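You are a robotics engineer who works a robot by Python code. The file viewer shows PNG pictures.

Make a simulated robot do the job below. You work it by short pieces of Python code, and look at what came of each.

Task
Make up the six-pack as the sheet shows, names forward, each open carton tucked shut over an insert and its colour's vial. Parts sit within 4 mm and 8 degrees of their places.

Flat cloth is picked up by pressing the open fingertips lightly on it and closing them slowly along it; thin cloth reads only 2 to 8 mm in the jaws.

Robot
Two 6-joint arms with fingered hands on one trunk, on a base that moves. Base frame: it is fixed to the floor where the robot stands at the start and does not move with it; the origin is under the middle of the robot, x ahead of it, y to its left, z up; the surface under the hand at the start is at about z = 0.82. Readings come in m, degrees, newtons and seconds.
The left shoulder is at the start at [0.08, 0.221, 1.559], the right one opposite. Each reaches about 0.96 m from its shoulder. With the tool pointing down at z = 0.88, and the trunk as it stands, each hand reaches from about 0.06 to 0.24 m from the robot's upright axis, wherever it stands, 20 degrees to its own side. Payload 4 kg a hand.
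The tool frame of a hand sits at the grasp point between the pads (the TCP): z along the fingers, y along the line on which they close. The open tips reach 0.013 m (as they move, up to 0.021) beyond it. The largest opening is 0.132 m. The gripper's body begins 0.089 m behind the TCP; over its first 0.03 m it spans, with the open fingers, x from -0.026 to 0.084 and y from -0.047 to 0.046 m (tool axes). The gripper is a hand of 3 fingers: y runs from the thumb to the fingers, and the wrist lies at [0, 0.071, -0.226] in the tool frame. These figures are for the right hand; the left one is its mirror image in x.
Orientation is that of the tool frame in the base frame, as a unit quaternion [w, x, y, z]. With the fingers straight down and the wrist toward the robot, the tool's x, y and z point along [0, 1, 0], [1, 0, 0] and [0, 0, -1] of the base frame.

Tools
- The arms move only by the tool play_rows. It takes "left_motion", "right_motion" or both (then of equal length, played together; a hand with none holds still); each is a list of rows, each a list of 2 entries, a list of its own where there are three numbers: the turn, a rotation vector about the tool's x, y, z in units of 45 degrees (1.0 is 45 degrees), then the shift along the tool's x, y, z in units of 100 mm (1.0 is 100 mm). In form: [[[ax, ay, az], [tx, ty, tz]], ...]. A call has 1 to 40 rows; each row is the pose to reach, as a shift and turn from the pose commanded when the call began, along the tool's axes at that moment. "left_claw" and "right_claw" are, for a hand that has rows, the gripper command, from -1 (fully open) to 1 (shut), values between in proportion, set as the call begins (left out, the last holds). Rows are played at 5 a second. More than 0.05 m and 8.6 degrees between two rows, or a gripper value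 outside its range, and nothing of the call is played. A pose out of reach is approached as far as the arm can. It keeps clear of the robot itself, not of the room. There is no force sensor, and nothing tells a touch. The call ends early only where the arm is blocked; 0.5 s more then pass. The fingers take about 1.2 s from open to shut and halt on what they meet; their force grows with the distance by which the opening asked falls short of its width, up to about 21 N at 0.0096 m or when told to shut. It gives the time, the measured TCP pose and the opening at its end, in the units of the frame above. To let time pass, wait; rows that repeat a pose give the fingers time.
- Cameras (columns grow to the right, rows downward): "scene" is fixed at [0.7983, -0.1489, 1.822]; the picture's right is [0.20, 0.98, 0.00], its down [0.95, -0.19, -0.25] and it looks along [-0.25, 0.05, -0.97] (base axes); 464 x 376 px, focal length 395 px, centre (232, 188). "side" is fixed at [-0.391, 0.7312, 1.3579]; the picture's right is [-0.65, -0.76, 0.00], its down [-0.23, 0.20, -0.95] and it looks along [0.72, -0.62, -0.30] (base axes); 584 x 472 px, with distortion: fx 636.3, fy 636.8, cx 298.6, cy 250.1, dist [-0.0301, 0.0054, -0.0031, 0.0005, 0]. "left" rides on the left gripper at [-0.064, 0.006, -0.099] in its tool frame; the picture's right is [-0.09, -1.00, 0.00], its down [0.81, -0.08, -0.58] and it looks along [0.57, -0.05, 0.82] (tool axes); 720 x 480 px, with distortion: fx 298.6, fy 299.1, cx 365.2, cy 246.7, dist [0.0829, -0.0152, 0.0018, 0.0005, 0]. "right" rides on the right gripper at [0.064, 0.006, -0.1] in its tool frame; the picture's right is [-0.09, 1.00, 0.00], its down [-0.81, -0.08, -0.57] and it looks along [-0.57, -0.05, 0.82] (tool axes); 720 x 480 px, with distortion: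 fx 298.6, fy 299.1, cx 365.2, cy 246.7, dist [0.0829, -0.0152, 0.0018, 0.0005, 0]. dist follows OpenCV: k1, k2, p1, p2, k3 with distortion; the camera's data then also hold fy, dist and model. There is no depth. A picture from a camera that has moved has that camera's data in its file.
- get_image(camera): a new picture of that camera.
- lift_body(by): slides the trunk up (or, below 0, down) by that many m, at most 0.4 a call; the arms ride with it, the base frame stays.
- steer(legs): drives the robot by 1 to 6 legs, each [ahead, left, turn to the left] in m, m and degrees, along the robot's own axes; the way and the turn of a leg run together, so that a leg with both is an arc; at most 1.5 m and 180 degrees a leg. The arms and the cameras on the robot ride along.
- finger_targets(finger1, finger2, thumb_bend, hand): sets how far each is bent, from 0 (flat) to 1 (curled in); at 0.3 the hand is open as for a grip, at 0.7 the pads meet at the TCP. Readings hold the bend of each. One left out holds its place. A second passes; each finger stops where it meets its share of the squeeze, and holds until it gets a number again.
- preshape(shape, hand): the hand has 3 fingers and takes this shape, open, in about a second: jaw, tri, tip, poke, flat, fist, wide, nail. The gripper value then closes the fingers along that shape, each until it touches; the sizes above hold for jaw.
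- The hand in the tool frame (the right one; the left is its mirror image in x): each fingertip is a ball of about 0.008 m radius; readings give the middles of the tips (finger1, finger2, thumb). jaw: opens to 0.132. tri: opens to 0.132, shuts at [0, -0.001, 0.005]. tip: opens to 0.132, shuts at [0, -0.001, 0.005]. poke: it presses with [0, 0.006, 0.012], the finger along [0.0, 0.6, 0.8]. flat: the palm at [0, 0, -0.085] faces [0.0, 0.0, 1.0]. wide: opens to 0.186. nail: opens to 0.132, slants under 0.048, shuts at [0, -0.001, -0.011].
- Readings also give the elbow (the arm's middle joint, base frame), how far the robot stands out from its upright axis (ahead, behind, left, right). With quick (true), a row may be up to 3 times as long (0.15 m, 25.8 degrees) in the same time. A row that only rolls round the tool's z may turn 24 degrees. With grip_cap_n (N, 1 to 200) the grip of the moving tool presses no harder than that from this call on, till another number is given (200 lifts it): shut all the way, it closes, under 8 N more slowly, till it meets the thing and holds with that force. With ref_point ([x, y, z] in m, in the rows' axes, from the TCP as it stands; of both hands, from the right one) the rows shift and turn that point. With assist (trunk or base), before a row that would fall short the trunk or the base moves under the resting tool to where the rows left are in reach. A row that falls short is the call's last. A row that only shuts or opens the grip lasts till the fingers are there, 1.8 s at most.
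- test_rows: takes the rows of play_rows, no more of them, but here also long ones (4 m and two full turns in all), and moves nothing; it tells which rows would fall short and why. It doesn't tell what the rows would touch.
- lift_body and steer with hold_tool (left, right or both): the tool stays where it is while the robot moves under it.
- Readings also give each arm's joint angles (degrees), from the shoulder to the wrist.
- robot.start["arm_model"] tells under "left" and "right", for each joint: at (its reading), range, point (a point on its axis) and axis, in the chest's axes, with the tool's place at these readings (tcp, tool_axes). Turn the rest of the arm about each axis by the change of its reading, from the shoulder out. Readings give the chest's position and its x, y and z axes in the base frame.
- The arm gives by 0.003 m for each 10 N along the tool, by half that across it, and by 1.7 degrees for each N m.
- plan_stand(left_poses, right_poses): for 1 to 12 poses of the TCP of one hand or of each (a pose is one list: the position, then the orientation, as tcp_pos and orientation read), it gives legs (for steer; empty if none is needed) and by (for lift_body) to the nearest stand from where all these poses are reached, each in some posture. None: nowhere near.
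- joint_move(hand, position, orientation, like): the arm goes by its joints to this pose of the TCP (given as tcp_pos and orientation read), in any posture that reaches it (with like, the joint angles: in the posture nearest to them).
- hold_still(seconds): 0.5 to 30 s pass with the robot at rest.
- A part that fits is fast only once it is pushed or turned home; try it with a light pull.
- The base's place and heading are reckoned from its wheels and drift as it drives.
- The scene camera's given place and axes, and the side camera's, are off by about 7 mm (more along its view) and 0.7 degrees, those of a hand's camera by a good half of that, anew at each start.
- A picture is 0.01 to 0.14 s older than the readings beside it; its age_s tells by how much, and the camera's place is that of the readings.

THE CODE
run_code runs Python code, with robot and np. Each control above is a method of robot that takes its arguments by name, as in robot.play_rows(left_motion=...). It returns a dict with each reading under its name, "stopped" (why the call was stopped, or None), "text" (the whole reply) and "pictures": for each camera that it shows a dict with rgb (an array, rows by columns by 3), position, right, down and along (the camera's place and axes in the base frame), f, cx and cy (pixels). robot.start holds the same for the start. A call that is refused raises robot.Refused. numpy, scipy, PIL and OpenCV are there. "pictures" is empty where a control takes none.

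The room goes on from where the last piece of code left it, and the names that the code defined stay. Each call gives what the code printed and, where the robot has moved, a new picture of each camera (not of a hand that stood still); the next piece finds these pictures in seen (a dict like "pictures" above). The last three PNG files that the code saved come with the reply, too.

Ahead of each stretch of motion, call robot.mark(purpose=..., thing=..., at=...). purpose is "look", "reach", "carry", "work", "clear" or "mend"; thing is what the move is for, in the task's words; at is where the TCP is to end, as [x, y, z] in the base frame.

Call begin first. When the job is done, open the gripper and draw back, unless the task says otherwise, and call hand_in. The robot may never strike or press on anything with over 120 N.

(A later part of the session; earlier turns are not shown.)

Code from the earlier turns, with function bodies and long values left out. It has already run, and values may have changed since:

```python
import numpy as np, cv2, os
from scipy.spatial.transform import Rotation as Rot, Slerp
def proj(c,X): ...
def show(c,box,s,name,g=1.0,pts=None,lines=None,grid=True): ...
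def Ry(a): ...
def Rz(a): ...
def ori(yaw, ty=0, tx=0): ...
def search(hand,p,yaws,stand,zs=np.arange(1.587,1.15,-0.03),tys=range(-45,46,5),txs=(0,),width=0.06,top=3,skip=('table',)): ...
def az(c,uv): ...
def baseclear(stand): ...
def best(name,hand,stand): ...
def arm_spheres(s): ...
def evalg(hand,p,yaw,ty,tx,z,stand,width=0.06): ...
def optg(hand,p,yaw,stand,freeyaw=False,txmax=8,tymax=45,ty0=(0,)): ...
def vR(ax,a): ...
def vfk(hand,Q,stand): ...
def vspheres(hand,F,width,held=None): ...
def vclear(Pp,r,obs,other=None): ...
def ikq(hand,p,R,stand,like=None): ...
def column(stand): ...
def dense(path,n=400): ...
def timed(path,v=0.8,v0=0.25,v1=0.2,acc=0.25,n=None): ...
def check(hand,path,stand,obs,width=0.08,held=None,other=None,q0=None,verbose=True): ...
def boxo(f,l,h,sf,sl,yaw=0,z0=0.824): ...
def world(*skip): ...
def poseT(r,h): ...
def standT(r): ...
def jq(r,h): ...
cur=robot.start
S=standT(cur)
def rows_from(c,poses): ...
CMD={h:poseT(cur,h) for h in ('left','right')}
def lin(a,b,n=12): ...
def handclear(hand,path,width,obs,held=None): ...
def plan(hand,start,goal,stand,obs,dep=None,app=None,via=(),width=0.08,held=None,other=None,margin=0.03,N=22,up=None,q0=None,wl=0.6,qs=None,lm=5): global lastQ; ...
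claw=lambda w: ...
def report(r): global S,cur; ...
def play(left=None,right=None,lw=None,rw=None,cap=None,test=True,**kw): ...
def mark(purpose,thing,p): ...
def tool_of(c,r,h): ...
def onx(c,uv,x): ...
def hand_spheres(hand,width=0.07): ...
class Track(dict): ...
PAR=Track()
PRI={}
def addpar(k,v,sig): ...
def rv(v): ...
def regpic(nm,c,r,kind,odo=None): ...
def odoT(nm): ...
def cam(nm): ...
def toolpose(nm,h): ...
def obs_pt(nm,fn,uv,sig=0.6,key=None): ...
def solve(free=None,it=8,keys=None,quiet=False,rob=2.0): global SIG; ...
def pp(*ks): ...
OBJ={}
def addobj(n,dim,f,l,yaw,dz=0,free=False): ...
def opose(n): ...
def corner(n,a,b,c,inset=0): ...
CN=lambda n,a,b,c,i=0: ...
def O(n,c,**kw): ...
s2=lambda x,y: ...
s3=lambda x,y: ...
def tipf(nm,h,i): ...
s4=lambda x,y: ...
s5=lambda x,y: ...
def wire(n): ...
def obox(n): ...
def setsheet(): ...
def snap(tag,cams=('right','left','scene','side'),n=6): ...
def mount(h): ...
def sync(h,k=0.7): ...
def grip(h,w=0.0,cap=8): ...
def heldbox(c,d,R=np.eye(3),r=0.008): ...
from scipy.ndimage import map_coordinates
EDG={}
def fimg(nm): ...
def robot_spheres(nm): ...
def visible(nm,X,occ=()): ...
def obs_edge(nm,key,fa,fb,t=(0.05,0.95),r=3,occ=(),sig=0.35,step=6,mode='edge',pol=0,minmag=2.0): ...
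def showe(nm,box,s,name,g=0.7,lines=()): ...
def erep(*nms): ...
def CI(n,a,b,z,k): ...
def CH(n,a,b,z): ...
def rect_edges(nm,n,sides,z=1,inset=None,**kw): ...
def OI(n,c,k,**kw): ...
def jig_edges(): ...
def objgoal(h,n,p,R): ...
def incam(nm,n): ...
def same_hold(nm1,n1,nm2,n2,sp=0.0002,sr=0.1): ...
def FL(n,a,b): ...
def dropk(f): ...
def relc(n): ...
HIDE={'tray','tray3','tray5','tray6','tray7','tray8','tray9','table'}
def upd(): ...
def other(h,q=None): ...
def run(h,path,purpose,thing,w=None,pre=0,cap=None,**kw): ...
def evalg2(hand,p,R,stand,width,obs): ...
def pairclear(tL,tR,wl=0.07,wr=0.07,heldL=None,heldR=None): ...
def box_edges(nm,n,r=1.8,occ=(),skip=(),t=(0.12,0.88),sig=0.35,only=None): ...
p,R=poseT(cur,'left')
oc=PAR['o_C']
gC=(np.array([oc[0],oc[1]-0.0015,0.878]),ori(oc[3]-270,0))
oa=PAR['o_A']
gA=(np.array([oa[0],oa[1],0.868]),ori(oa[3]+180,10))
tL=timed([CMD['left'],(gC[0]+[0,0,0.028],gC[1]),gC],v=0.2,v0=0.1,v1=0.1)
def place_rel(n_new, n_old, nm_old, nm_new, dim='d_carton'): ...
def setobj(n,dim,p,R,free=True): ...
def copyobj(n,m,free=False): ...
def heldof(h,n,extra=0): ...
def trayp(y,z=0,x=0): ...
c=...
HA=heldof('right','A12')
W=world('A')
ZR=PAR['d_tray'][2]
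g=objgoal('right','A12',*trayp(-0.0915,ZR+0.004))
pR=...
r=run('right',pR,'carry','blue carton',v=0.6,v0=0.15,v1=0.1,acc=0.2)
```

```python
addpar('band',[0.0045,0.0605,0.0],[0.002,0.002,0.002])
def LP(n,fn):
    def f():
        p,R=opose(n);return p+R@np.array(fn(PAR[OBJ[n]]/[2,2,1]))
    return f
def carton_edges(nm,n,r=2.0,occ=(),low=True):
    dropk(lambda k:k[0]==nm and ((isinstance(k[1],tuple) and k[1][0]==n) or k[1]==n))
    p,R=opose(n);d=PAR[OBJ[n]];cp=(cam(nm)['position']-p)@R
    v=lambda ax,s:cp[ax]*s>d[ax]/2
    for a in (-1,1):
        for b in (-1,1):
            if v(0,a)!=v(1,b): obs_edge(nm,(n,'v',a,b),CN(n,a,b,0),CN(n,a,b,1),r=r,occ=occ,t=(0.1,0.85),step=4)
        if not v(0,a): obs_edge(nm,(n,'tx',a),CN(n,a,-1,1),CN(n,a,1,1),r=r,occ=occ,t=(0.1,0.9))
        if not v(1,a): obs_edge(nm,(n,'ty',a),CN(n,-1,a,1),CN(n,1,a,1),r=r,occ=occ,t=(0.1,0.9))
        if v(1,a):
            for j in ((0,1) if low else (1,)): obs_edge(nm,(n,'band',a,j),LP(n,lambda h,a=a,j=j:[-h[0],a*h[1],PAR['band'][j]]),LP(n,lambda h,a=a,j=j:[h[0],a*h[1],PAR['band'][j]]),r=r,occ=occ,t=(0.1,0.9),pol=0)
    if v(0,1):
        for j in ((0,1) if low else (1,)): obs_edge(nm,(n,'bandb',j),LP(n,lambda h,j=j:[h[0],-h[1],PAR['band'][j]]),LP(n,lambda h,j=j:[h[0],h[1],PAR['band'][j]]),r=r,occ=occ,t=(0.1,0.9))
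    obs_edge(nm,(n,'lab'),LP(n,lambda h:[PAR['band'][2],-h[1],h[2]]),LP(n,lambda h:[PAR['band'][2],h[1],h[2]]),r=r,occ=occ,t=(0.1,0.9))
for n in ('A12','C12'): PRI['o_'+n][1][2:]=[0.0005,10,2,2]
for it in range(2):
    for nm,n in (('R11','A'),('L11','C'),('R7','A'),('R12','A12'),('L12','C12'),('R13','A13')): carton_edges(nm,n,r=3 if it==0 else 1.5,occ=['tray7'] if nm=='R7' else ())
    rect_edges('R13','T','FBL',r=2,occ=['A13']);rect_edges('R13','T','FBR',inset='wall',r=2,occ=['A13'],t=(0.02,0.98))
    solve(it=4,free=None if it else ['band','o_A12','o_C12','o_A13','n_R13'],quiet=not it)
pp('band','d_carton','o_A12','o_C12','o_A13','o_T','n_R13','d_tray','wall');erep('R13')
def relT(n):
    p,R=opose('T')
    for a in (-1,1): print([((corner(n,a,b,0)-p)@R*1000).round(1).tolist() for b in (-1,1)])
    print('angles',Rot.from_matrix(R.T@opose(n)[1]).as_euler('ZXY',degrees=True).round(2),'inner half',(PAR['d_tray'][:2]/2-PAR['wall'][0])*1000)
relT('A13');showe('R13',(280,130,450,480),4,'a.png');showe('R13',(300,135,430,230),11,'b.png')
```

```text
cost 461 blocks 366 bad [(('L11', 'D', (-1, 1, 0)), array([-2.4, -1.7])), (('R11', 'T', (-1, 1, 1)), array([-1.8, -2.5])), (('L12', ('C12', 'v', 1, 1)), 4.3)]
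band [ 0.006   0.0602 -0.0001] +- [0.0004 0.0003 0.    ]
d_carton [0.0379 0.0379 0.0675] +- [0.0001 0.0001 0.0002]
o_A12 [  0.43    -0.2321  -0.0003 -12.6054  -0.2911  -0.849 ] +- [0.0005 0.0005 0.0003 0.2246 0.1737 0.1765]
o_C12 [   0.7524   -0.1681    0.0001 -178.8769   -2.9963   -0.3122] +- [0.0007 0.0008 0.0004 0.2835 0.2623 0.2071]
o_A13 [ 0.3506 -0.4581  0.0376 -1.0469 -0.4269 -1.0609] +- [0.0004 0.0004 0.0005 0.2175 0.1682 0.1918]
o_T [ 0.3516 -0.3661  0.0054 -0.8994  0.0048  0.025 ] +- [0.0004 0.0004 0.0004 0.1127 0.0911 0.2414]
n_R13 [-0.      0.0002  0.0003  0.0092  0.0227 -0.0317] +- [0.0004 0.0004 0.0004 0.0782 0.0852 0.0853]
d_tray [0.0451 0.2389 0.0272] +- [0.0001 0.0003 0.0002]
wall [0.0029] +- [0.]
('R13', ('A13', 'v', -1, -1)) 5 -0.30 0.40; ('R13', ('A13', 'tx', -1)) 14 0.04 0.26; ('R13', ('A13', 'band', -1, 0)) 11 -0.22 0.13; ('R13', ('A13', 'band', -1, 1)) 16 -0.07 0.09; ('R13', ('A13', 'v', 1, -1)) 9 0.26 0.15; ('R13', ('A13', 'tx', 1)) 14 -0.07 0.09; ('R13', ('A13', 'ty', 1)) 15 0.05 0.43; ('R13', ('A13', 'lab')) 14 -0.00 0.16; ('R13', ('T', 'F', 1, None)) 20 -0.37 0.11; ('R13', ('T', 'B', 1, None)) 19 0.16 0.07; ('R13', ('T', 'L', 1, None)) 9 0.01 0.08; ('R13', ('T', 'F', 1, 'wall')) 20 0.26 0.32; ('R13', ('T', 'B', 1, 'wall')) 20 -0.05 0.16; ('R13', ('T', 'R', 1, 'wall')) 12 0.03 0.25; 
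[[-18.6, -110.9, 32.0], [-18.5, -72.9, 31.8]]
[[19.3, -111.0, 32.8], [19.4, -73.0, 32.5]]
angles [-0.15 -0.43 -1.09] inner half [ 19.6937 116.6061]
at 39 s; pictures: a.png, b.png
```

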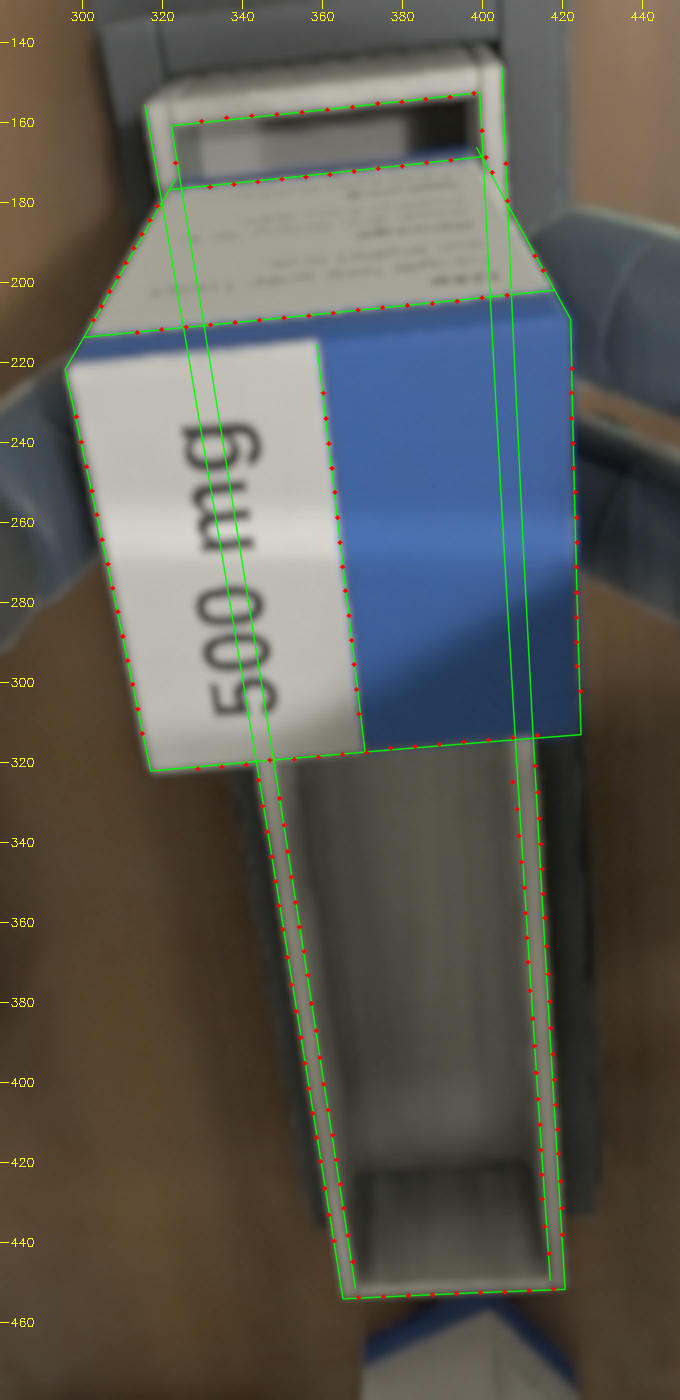

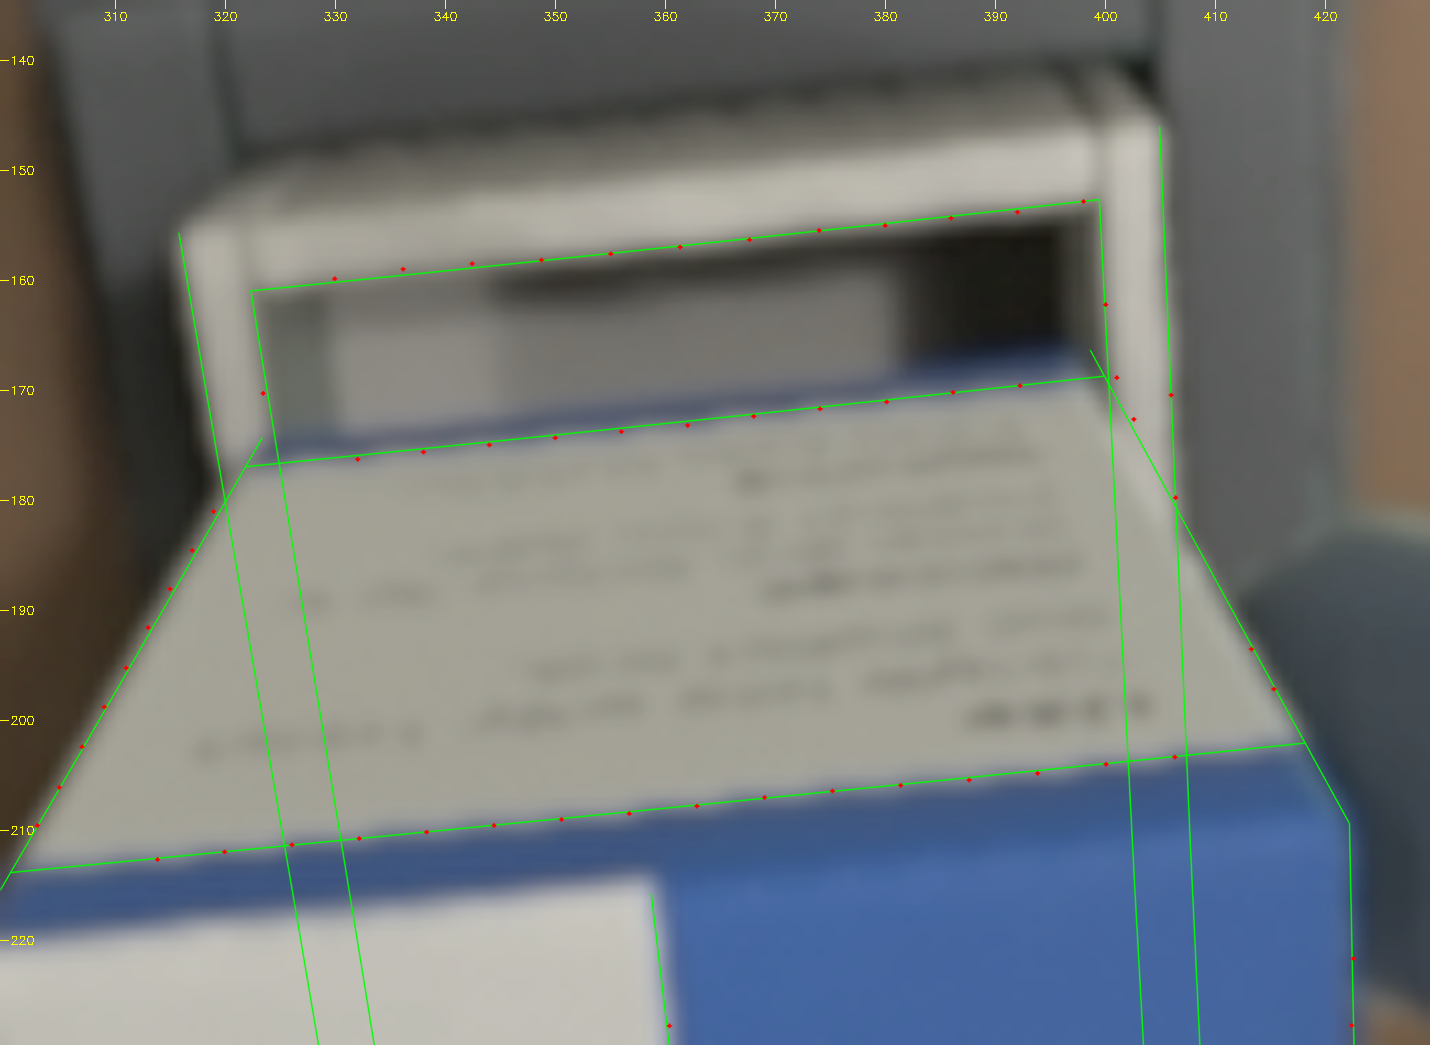

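```python
def imgshift(nm0,nm1,n):
    # how far a held carton's edges moved in the hand camera, px
    out=[]
    for k,e in list(EDG.items()):
        if k[0]==nm0 and k[1][0]==n:
            a=fimg(nm0);b=fimg(nm1);pts=e[0];T=pts[-1]-pts[0];T/=np.linalg.norm(T);nn=np.array([-T[1],T[0]]);off=np.arange(-6,6.01,0.25)
            Q=pts[None]+off[:,None,None]*nn
            f=lambda im:np.linalg.norm(np.gradient(np.stack([map_coordinates(im[...,ch],[Q[...,1],Q[...,0]],order=1).mean(1) for ch in range(3)],1),axis=0),axis=1)
            w=np.exp(-0.5*(off/4)**2);out.append((k[1][1:],float(off[(f(b)*w).argmax()]-off[(f(a)*w).argmax()])))
    return out
g1=objgoal('right','A13',*trayp(-0.0915,ZR+0.003));g2=objgoal('right','A13',*trayp(-0.0915,ZR-0.004))
mark('carry','blue carton',g2[0]-[0,0.005,0.02])
r=play(right=[g1]+lin(g1,g2,4)[1:])
snap(14,('right',));print(imgshift('R13','R14','A13'))
show(cam('R14'),(290,125,440,235),9,'a.png',0.7)
```

```text
t 40.6 stopped None stand [  0.0668  -0.2351 -23.8      1.5588]
  left [ 0.7518 -0.1709  0.8777] err mm [-0.1 -1.1 -0.3] deg [-0.13 -0.09  0.28] w 0.0353 q [  5.7  36.6  29.1 -37.4 -83.  -59.6]
  right [ 0.3522 -0.4586  0.8929] err mm [-1.2 -0.4 -2.6] deg [-0.17 -0.14 -0.44] w 0.0342 q [ -36.7  -20.2  103.6  -22.2  -48.2 -159.7]
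[(('v', -1, -1), 1.5), (('tx', -1), 0.0), (('band', -1, 0), -0.25), (('band', -1, 1), 0.0), (('v', 1, -1), 0.0), (('tx', 1), 0.0), (('ty', 1), 0.0), (('lab',), 0.0)]
at 41 s; pictures: scene, right, side, a.png
```

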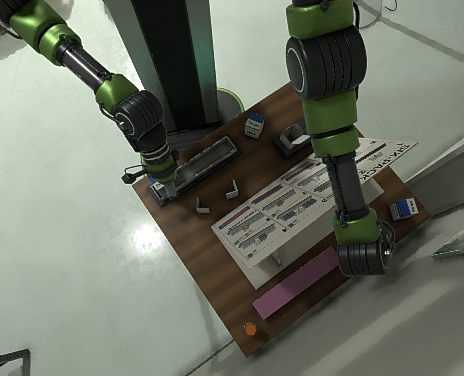

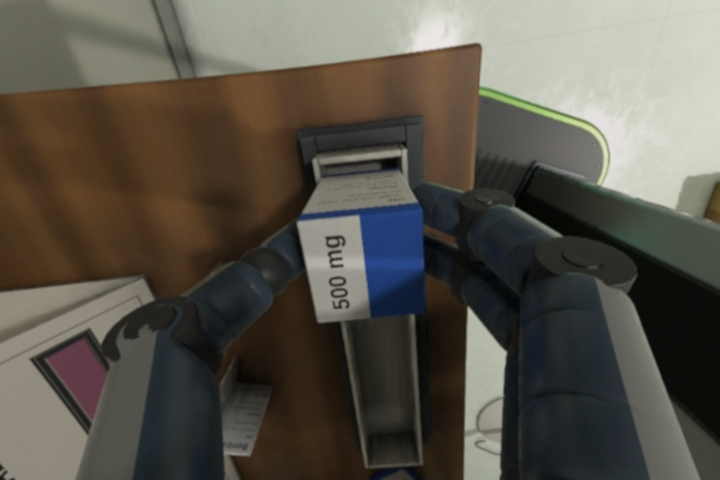

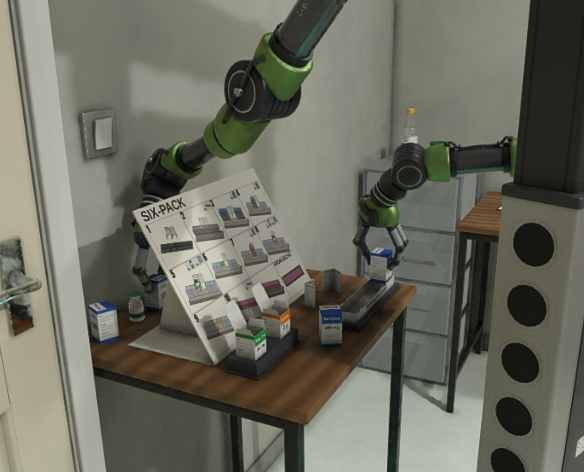

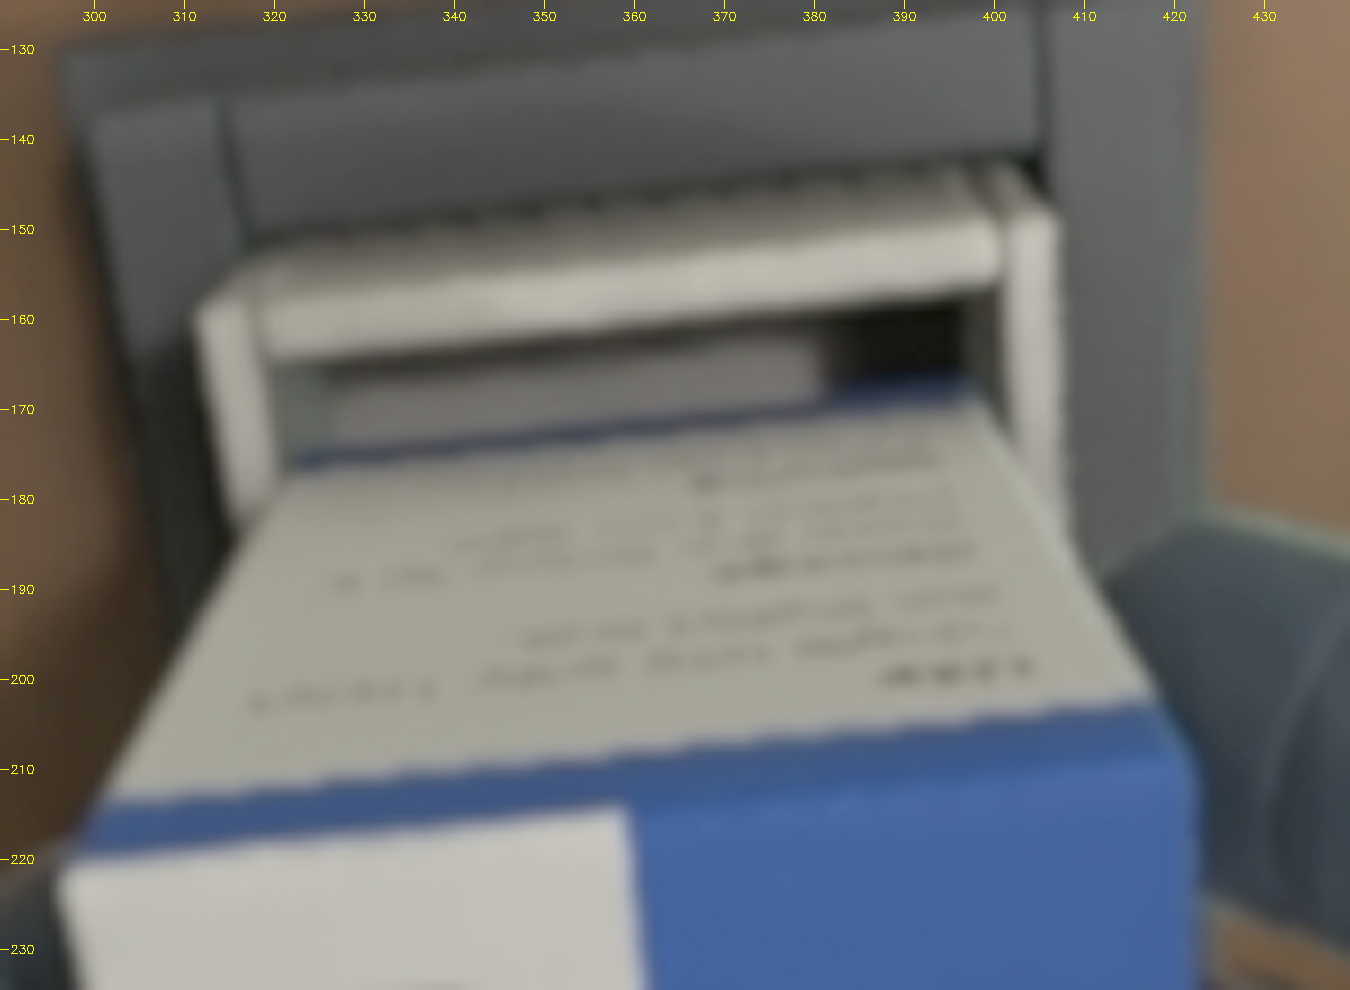

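```python
def refit(nm,n,n_old,nm_old,occ=(),sides='FBLR',low=True,cart=True,others=(),hold=False):
    place_rel(n,n_old,nm_old,nm,OBJ[n_old])
    if hold: same_hold(nm_old,n_old,nm,n,0.0003,0.3)
    for it in range(2):
        if cart: carton_edges(nm,n,r=3 if it==0 else 1.5,occ=occ,low=low)
        rect_edges(nm,'T',[s_ for s_ in sides if s_ in 'FB'],r=3 if it==0 else 1.5,occ=[n]+list(occ),t=(0.02,0.98));rect_edges(nm,'T',sides,inset='wall',r=3 if it==0 else 1.5,occ=[n]+list(occ),t=(0.02,0.98))
        for o in others: carton_edges(nm,o,r=3 if it==0 else 1.5,occ=[n,'T']+[x for x in others if x!=o],low=False)
        solve(free=['o_'+n,'n_'+nm],it=4,quiet=not it)
    pp('n_'+nm);relT(n)
refit('R14','A14','A13','R13')
ZF=PAR['tfloor'][0];YE=PAR['d_tray'][1]/2-PAR['wall'][0]-0.019
g1=objgoal('right','A14',*trayp(-0.094,ZF+0.008));g2=objgoal('right','A14',*trayp(-YE+0.0005,ZF+0.0008))
r=run('right',[CMD['right'],g1,g2],'carry','blue carton',v=0.16,v0=0.08,v1=0.05)
snap(15,('right',));print(imgshift('R14','R15','A14'))
refit('R15','A15','A14','R14',low=False)
```

```text
cost 20 blocks 14 bad []
n_R14 [-0.0002  0.0001  0.0008 -0.1635  0.068  -0.0448] +- [0.0003 0.0003 0.0003 0.0683 0.0806 0.0629]
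[[-18.3, -110.4, 20.7], [-18.1, -72.4, 20.6]]
[[19.6, -110.6, 21.1], [19.8, -72.6, 20.9]]
angles [-0.28 -0.21 -0.47] inner half [ 19.6937 116.6061]
t 41.6 stopped None stand [  0.0668  -0.2351 -23.8      1.5588]
  left [ 0.752  -0.1709  0.8778] err mm [ 0.1 -1.2 -0.2] deg [-0.13 -0.09  0.28] w 0.0353 q [  5.7  36.6  29.1 -37.4 -83.  -59.7]
  right [ 0.3512 -0.4631  0.8758] err mm [-1.7  0.9 -2.7] deg [-0.08 -0.33 -0.01] w 0.0342 q [ -35.   -19.8  100.4  -20.9  -45.2 -161.4]
[(('v', -1, -1), 0.25), (('tx', -1), 0.0), (('band', -1, 0), 1.5), (('band', -1, 1), 0.0), (('v', 1, -1), -0.25), (('tx', 1), 0.0), (('ty', 1), 0.0), (('lab',), 0.0)]
cost 20 blocks 12 bad []
n_R15 [-0.0003 -0.0003  0.0003 -0.0548  0.0413 -0.0271] +- [0.0003 0.0002 0.0003 0.0851 0.0833 0.0698]
[[-20.5, -116.0, 4.6], [-20.7, -78.0, 4.3]]
[[17.3, -115.8, 4.1], [17.1, -77.8, 3.8]]
angles [ 0.3  -0.41  0.85] inner half [ 19.6937 116.6061]
at 42 s; pictures: scene, right, side
```

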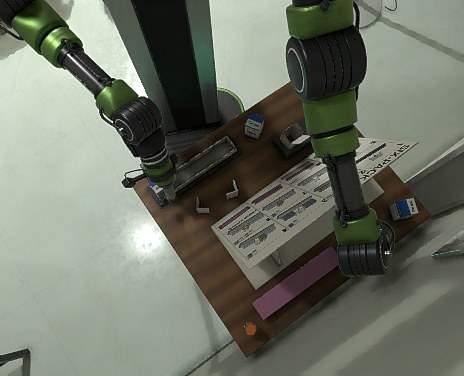

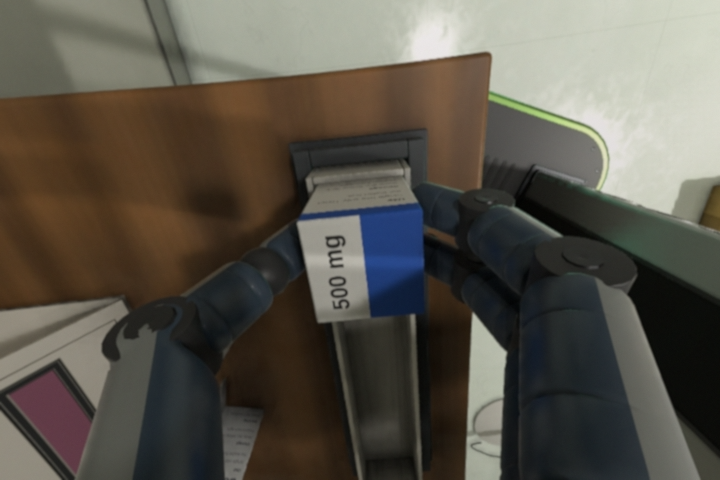

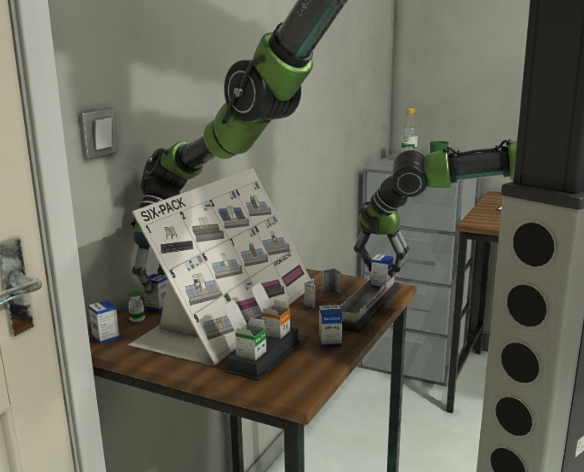

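```python
def settle(n,y):
    p,R=trayp(y,ZF);setobj(n,'d_carton',p,R,False);PRI['o_'+n][1][:4]=[0.001,0.002,1e-8,1.5];HIDE.discard(n)
HIDE.add('A');settle('A6',-0.0969);upd();sync('right',0.6)
ob=PAR['o_B'];gB=(np.array([ob[0],ob[1],0.868]),ori(ob[3]+180,10))
W=world()
pR=plan('right',CMD['right'],gB,S,W,dep=[0,0,0.035],app=[0,0,0.04],width=0.064,other=other('right'),margin=0.022,N=16)
check('right',pR,S,W,0.064,other=other('right'));print(np.array([x[0] for x in pR])[::2])
r=run('right',pR,'reach','blue carton',w=0.064,pre=2,v=0.7,v0=0.2,v1=0.1,acc=0.2)
snap(16,('right','scene'))
show(cam('R16'),(150,0,600,480),3,'a.png',0.7,lines=wire('B'))
```

```text
right len 8.4 qmin [ -75.  -22.   55.  -39. -106. -165.] qmax [-34.  19. 110. -19. -46. -71.] near {'table': (0.033, 59, 19), 'B': (0.013, 56, 19), 'orange': (0.028, 59, 4), 'jig': (0.03, 0, 19), 'T': (0.016, 0, 19), 'A6': (0.011, 2, 14)}
[[ 0.3519 -0.4634  0.8769]
 [ 0.3519 -0.4634  0.9119]
 [ 0.3517 -0.4416  0.9288]
 [ 0.3529 -0.4076  0.9339]
 [ 0.3539 -0.3693  0.9352]
 [ 0.3544 -0.3294  0.9353]
 [ 0.3545 -0.2889  0.9351]
 [ 0.3542 -0.249   0.9342]
 [ 0.3537 -0.2113  0.9313]
 [ 0.3534 -0.1811  0.9208]
 [ 0.3537 -0.1731  0.888 ]]
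t 46.9 stopped None stand [  0.0668  -0.2351 -23.8      1.5588]
  left [ 0.7522 -0.172   0.8782] err mm [ 0.3 -2.3  0.2] deg [-0.13 -0.09  0.28] w 0.0353 q [  5.6  36.6  29.2 -37.4 -83.1 -59.7]
  right [ 0.3553 -0.1735  0.8657] err mm [ 1.5 -0.4 -2.3] deg [ 0.22  0.08 -0.26] w 0.0633 q [-75.4  20.   54.  -34.  -97.3 -70.3]
at 47 s; pictures: scene, right, side, a.png
```

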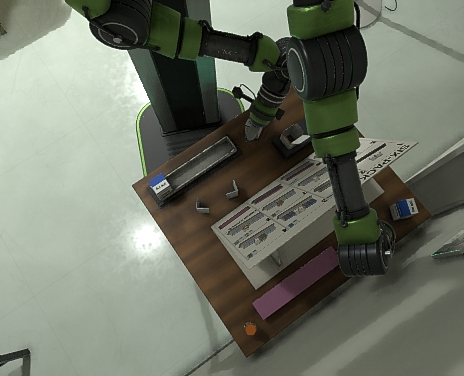

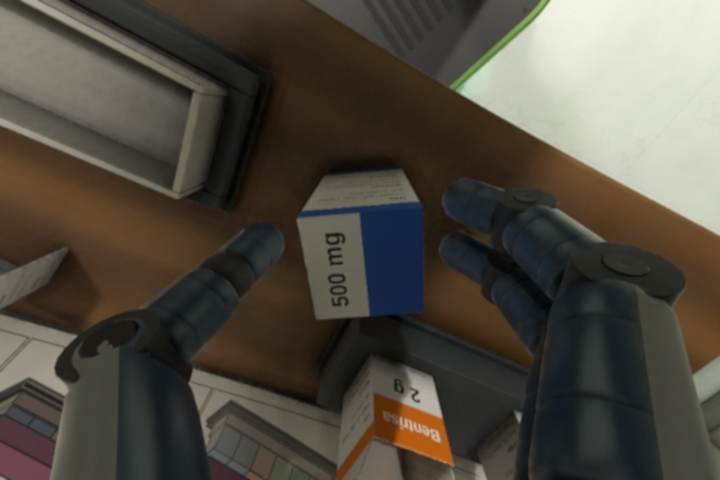

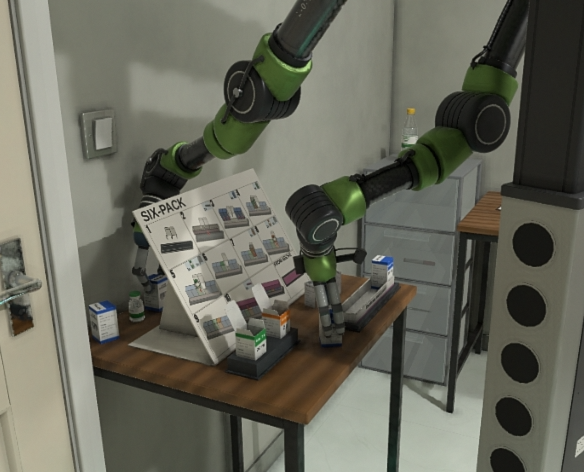

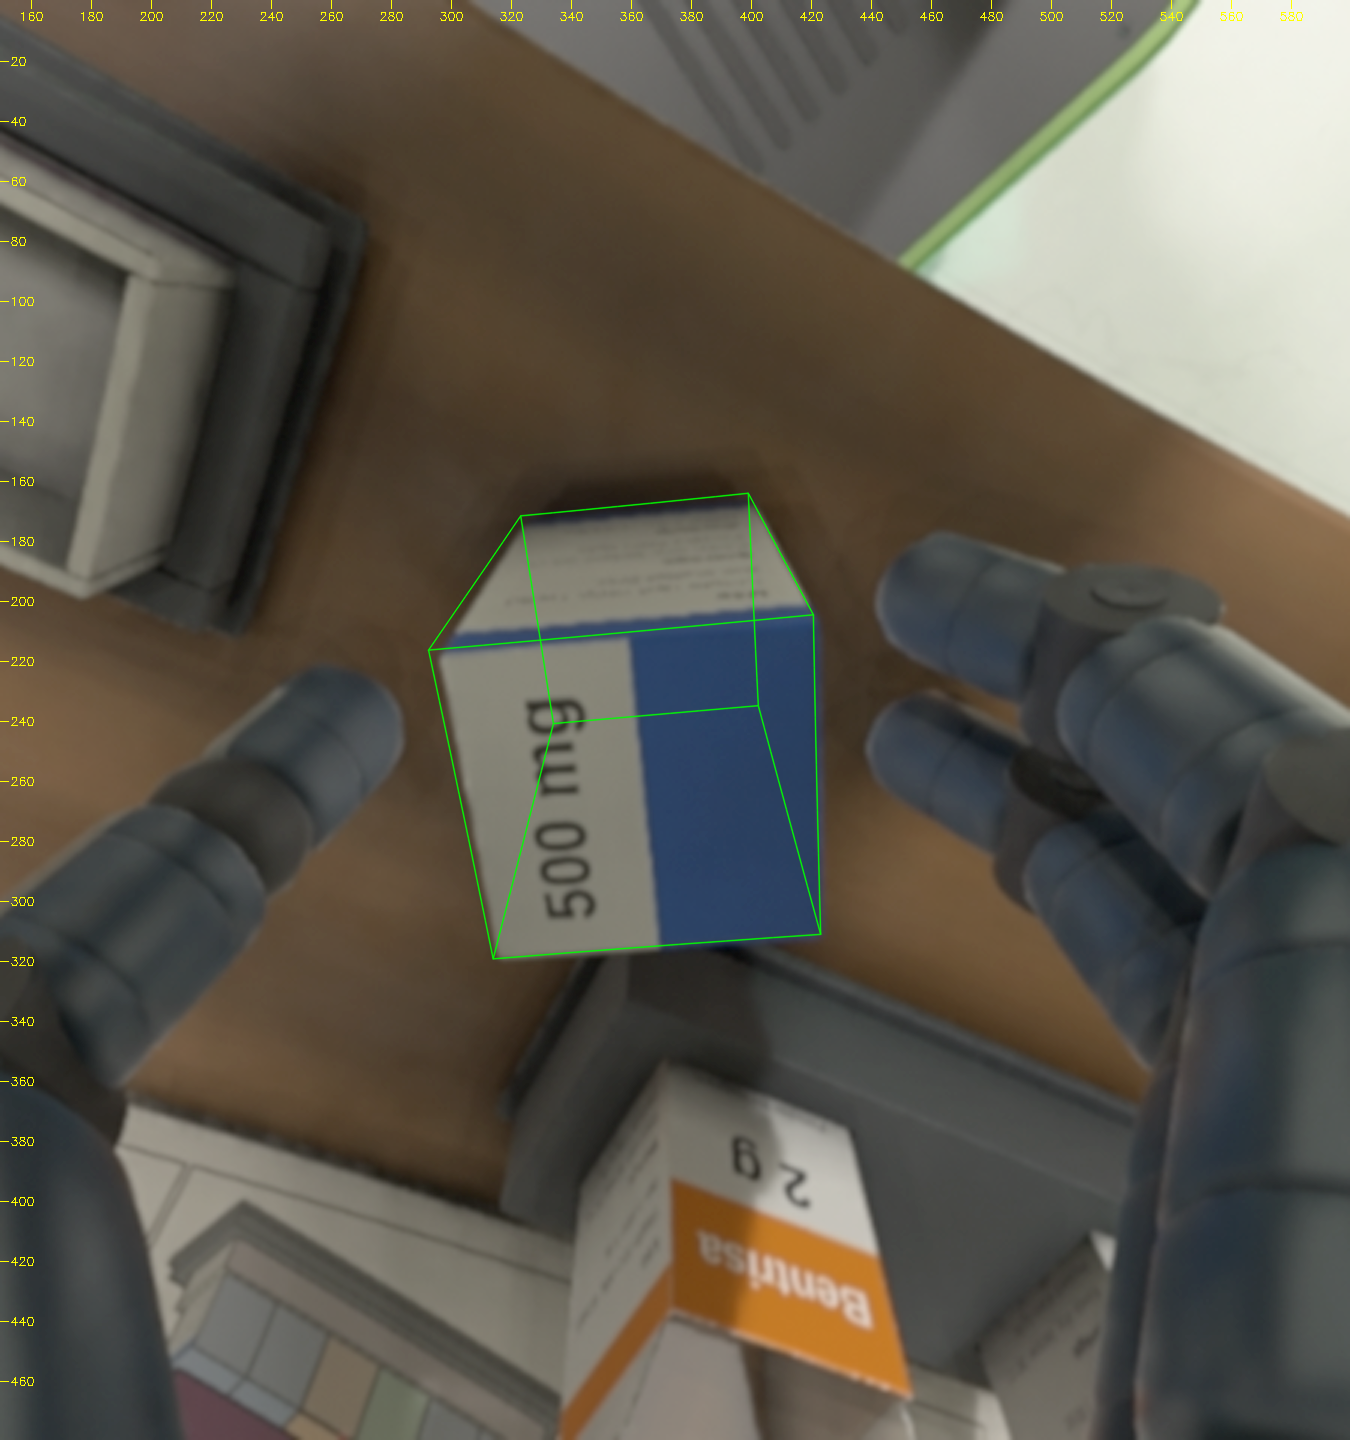

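```python
carton_edges('R16','B',r=4);solve(free=['o_B','n_R16'],quiet=True);carton_edges('R16','B',r=1.5);solve(free=['o_B','n_R16'],quiet=True)
mark('reach','blue carton',CMD['right'][0]);r=grip('right',0,10);snap(17,('right',))
def fitheld(nm,n,m):
    copyobj(n,m);PRI['o_'+n][1][2:]=[0.0005,10,2,2]
    for rr_ in (6,3,1.5): carton_edges(nm,n,r=rr_);solve(free=['o_'+n],it=4,quiet=rr_>2)
    pp('o_'+n)
fitheld('R17','B17','B')
sync('right',0.5)
HB=heldof('right','B17');W=world('B')
g=objgoal('right','B17',*trayp(-0.047,ZR+0.004))
pR=plan('right',CMD['right'],g,S,W,dep=[0,0,0.02],app=[0,0,0.01],width=0.038,held=HB,other=other('right'),margin=0.018,N=14)
check('right',pR,S,W,0.038,HB,other('right'))
r=run('right',pR,'carry','blue carton',v=0.65,v0=0.15,v1=0.1,acc=0.2);HIDE.add('B');upd()
snap(18,('right',));refit('R18','B18','B17','R17',occ=['A6'])
showe('R18',(250,0,480,480),3,'a.png',lines=wire('A6'));showe('R18',(300,135,430,230),11,'b.png')
```

```text
t 48.7 stopped None stand [  0.0668  -0.2351 -23.8      1.5588]
  left [ 0.7523 -0.172   0.8782] err mm [ 0.4 -2.3  0.2] deg [-0.13 -0.09  0.28] w 0.0353 q [  5.6  36.6  29.2 -37.4 -83.1 -59.7]
  right [ 0.3552 -0.1737  0.8656] err mm [ 1.5 -0.6 -2.4] deg [ 0.22  0.08 -0.26] w 0.0342 q [-75.3  20.   54.  -34.  -97.2 -70.3]
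cost 13 blocks 8 bad []
o_B17 [  0.3552  -0.1737  -0.0008 -60.5012  -0.5686  -0.4252] +- [0.0001 0.0001 0.0001 0.185  0.1165 0.1365]
right len 7.5 qmin [ -75.  -20.   55.  -40. -102. -153.] qmax [-46.  19. 108. -25. -53. -71.] near {'table': (-0.002, 0, 27), 'orange': (0.027, 0, 4), 'jig': (0.022, 59, 25), 'T': (0.002, 59, 27), 'A6': (0.01, 58, 33)}
t 52.1 stopped None stand [  0.0668  -0.2351 -23.8      1.559 ]
  left [ 0.7519 -0.1709  0.8789] err mm [ 0.  -1.2  0.9] deg [-0.13 -0.09  0.28] w 0.0353 q [  5.7  36.6  29.1 -37.4 -83.  -59.6]
  right [ 0.3502 -0.4139  0.9042] err mm [-0.3  0.2 -0. ] deg [-0.34 -0.26 -0.02] w 0.0334 q [ -46.3  -19.4  104.8  -26.8  -52.8 -151.5]
cost 19 blocks 13 bad []
n_R18 [ 0.0001 -0.0009 -0.0001 -0.1525 -0.031   0.0612] +- [0.0003 0.0004 0.0004 0.0735 0.08   0.0674]
[[-19.3, -67.6, 31.3], [-19.4, -29.7, 31.0]]
[[18.6, -67.5, 31.8], [18.4, -29.5, 31.5]]
angles [ 0.21 -0.5  -0.76] inner half [ 19.6937 116.6061]
at 52 s; pictures: scene, right, side, a.png, b.png
```

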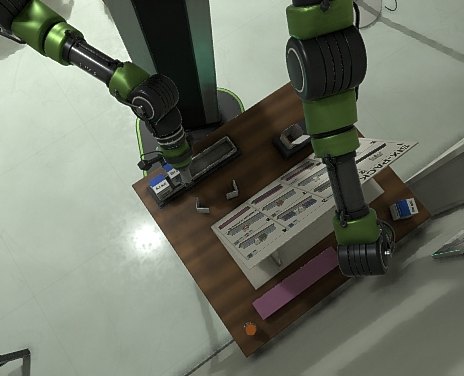

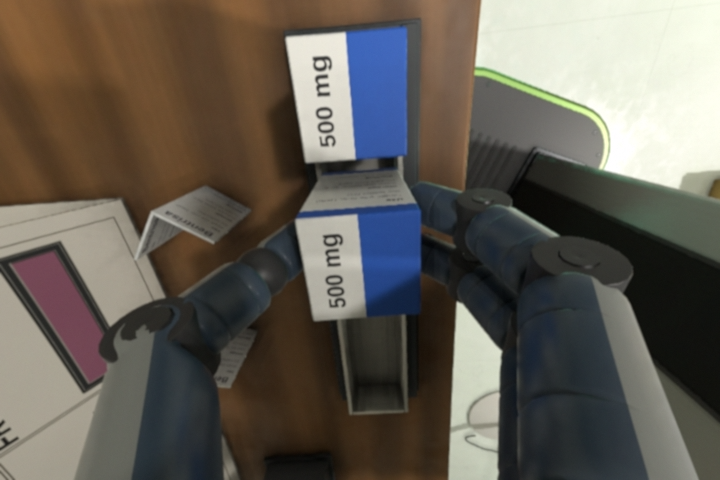

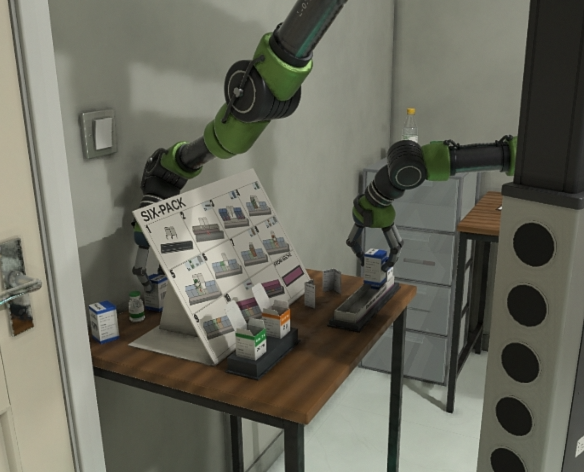

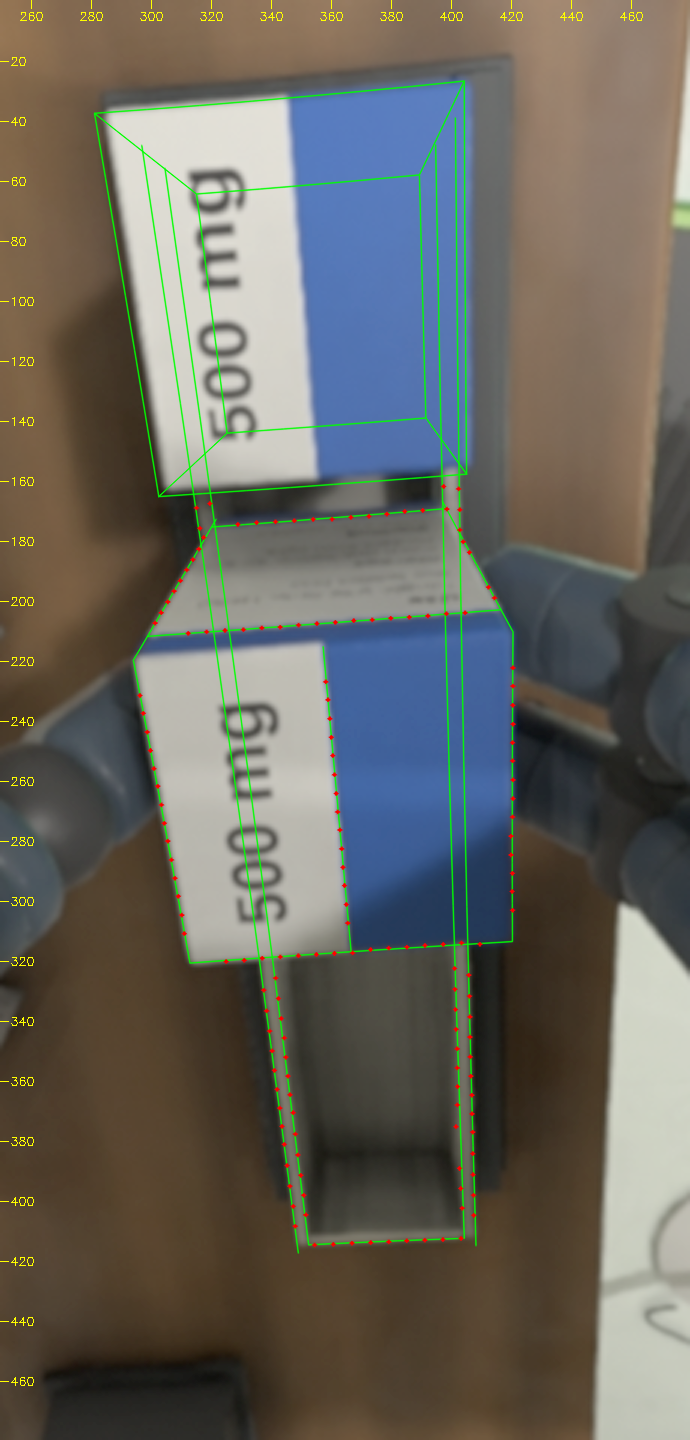

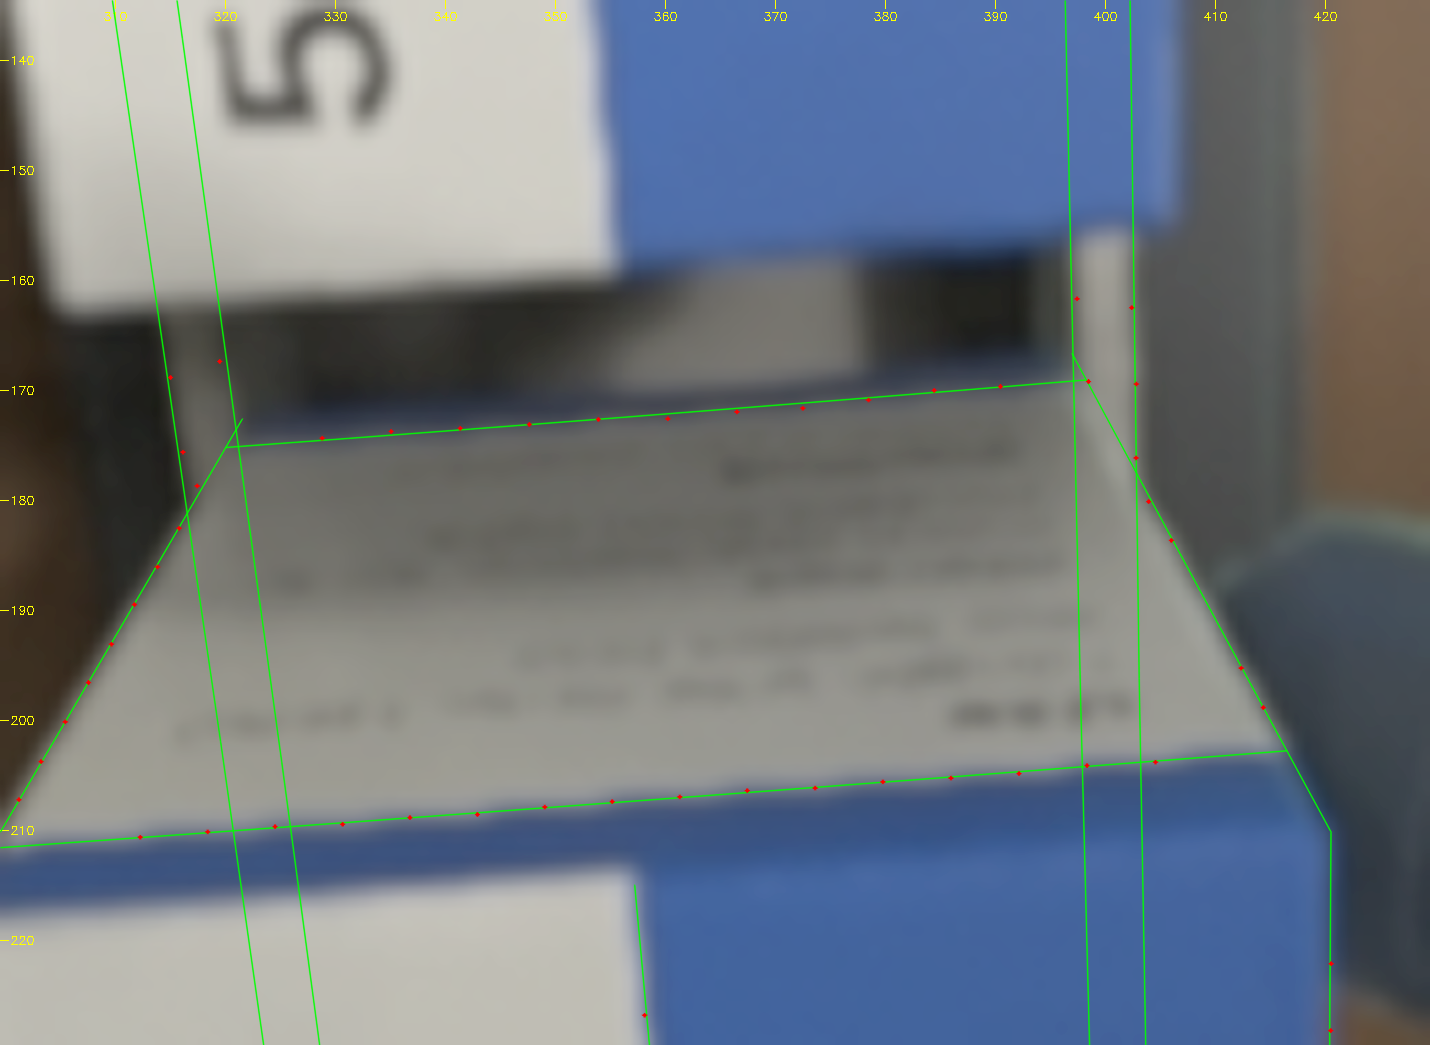

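```python
for rr_ in (4,1.5): carton_edges('R18','A6',r=rr_,occ=['B18'],low=False);solve(free=['o_A6'],quiet=True)
relT('A6');yA=((opose('A6')[0]-opose('T')[0])@opose('T')[1])[1]
def enter(h,n,nm,tag,y,thing,x=0,d=0.004):
    g1=objgoal(h,n,*trayp(y,ZR+0.003,x));g2=objgoal(h,n,*trayp(y,ZR-d,x))
    mark('carry',thing,g2[0]-[0,0,0.02]);play(**{h:[g1]+lin(g1,g2,4)[1:]})
    snap(tag,(h,));sh=imgshift(nm,h[0].upper()+str(tag),n);print(sh);return np.median(np.abs([s[1] for s in sh]))
m=enter('right','B18','R18',19,-0.0485,'blue carton')
refit('R19','B19','B18','R18',occ=['A6'],hold=True)
zb=((opose('B19')[0]-opose('T')[0])[2]);print(m,zb)
if m<0.6 and zb<ZR-0.002:
    g1=objgoal('right','B19',*trayp(yA+0.043,ZF+0.006));g2=objgoal('right','B19',*trayp(yA+0.0382,ZF+0.0008))
    r=run('right',[CMD['right'],g1,g2],'carry','blue carton',v=0.16,v0=0.08,v1=0.05)
    snap(20,('right',));print(imgshift('R19','R20','B19'))
    refit('R20','B20','B19','R19',low=False,occ=['A6'],hold=True)
```

```text
[[-19.8, -116.2, 3.1], [-19.7, -78.2, 3.1]]
[[18.1, -116.3, 3.1], [18.2, -78.3, 3.1]]
angles [-0.21 -0.   -0.02] inner half [ 19.6937 116.6061]
t 53.2 stopped None stand [  0.0668  -0.2351 -23.8      1.559 ]
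  left [ 0.7518 -0.1709  0.8789] err mm [-0.1 -1.1  0.9] deg [-0.13 -0.09  0.28] w 0.0353 q [  5.7  36.6  29.1 -37.4 -83.  -59.7]
  right [ 0.3522 -0.4152  0.8965] err mm [ 0.6 -0.8  0.4] deg [-0.23 -0.02  0.27] w 0.0334 q [ -45.4  -18.9  103.6  -25.4  -52.2 -152.6]
[(('v', -1, -1), 0.0), (('tx', -1), 0.0), (('band', -1, 0), 0.0), (('band', -1, 1), 0.0), (('v', 1, -1), 0.0), (('tx', 1), 0.0), (('ty', 1), 0.0), (('lab',), 0.0)]
cost 19 blocks 14 bad []
n_R19 [ 0.0001 -0.0008 -0.0001 -0.1519 -0.017   0.0283] +- [0.0003 0.0004 0.0004 0.0739 0.0806 0.0734]
[[-19.8, -68.3, 25.5], [-20.0, -30.4, 25.5]]
[[18.1, -68.1, 25.3], [17.9, -30.2, 25.4]]
angles [0.24 0.12 0.27] inner half [ 19.6937 116.6061]
0.0 0.02541470891367048
at 53 s; pictures: scene, right, side
```

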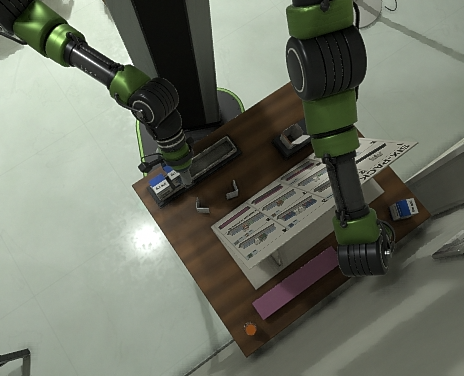

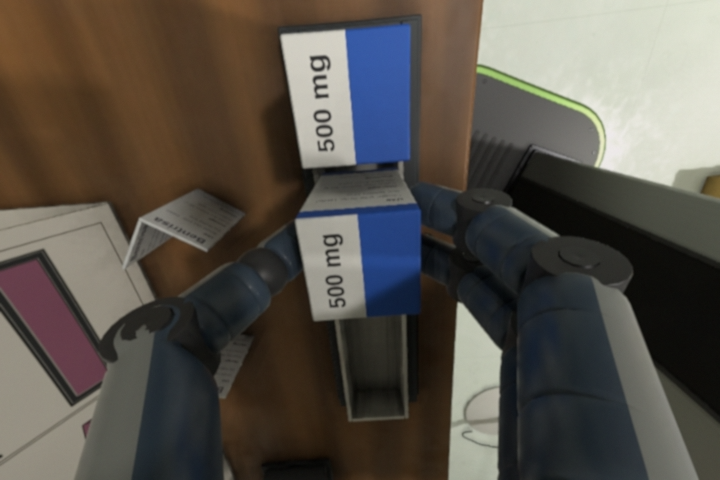

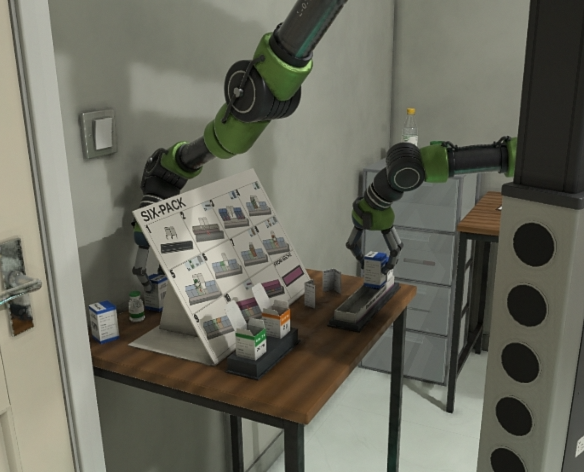

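```python
g1=objgoal('right','B19',*trayp(yA+0.044,ZF+0.007,-0.0005));g2=objgoal('right','B19',*trayp(yA+0.0382,ZF+0.001,-0.0005))
r=run('right',[CMD['right'],g1,g2],'carry','blue carton',v=0.14,v0=0.06,v1=0.05)
snap(20,('right',));print(imgshift('R19','R20','B19'))
refit('R20','B20','B19','R19',low=False,occ=['A6'],hold=True)
showe('R20',(230,0,480,480),3,'a.png',lines=wire('A6'))
```

```text
t 54.4 stopped None stand [  0.0668  -0.2351 -23.8      1.559 ]
  left [ 0.7518 -0.1709  0.8789] err mm [-0.1 -1.1  0.9] deg [-0.13 -0.09  0.28] w 0.0353 q [  5.7  36.6  29.1 -37.4 -83.  -59.7]
  right [ 0.3503 -0.4232  0.876 ] err mm [-1.4  0.9  1.2] deg [-0.1   0.27  0.51] w 0.0322 q [ -43.5  -18.6   99.8  -25.4  -48.3 -152.9]
[(('v', -1, -1), -5.75), (('tx', -1), 2.75), (('band', -1, 0), 0.0), (('band', -1, 1), 1.0), (('v', 1, -1), -3.75), (('tx', 1), 2.25), (('ty', 1), 1.0), (('lab',), 2.75)]
cost 11 blocks 10 bad []
n_R20 [-0.0001 -0.0001  0.0004 -0.0251  0.0196 -0.0168] +- [0.0003 0.0004 0.0004 0.074  0.0829 0.0791]
[[-19.2, -75.3, 5.4], [-19.3, -37.3, 5.6]]
[[18.7, -75.2, 4.9], [18.6, -37.2, 5.1]]
angles [0.12 0.29 0.78] inner half [ 19.6937 116.6061]
at 54 s; pictures: scene, right, side, a.png
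```

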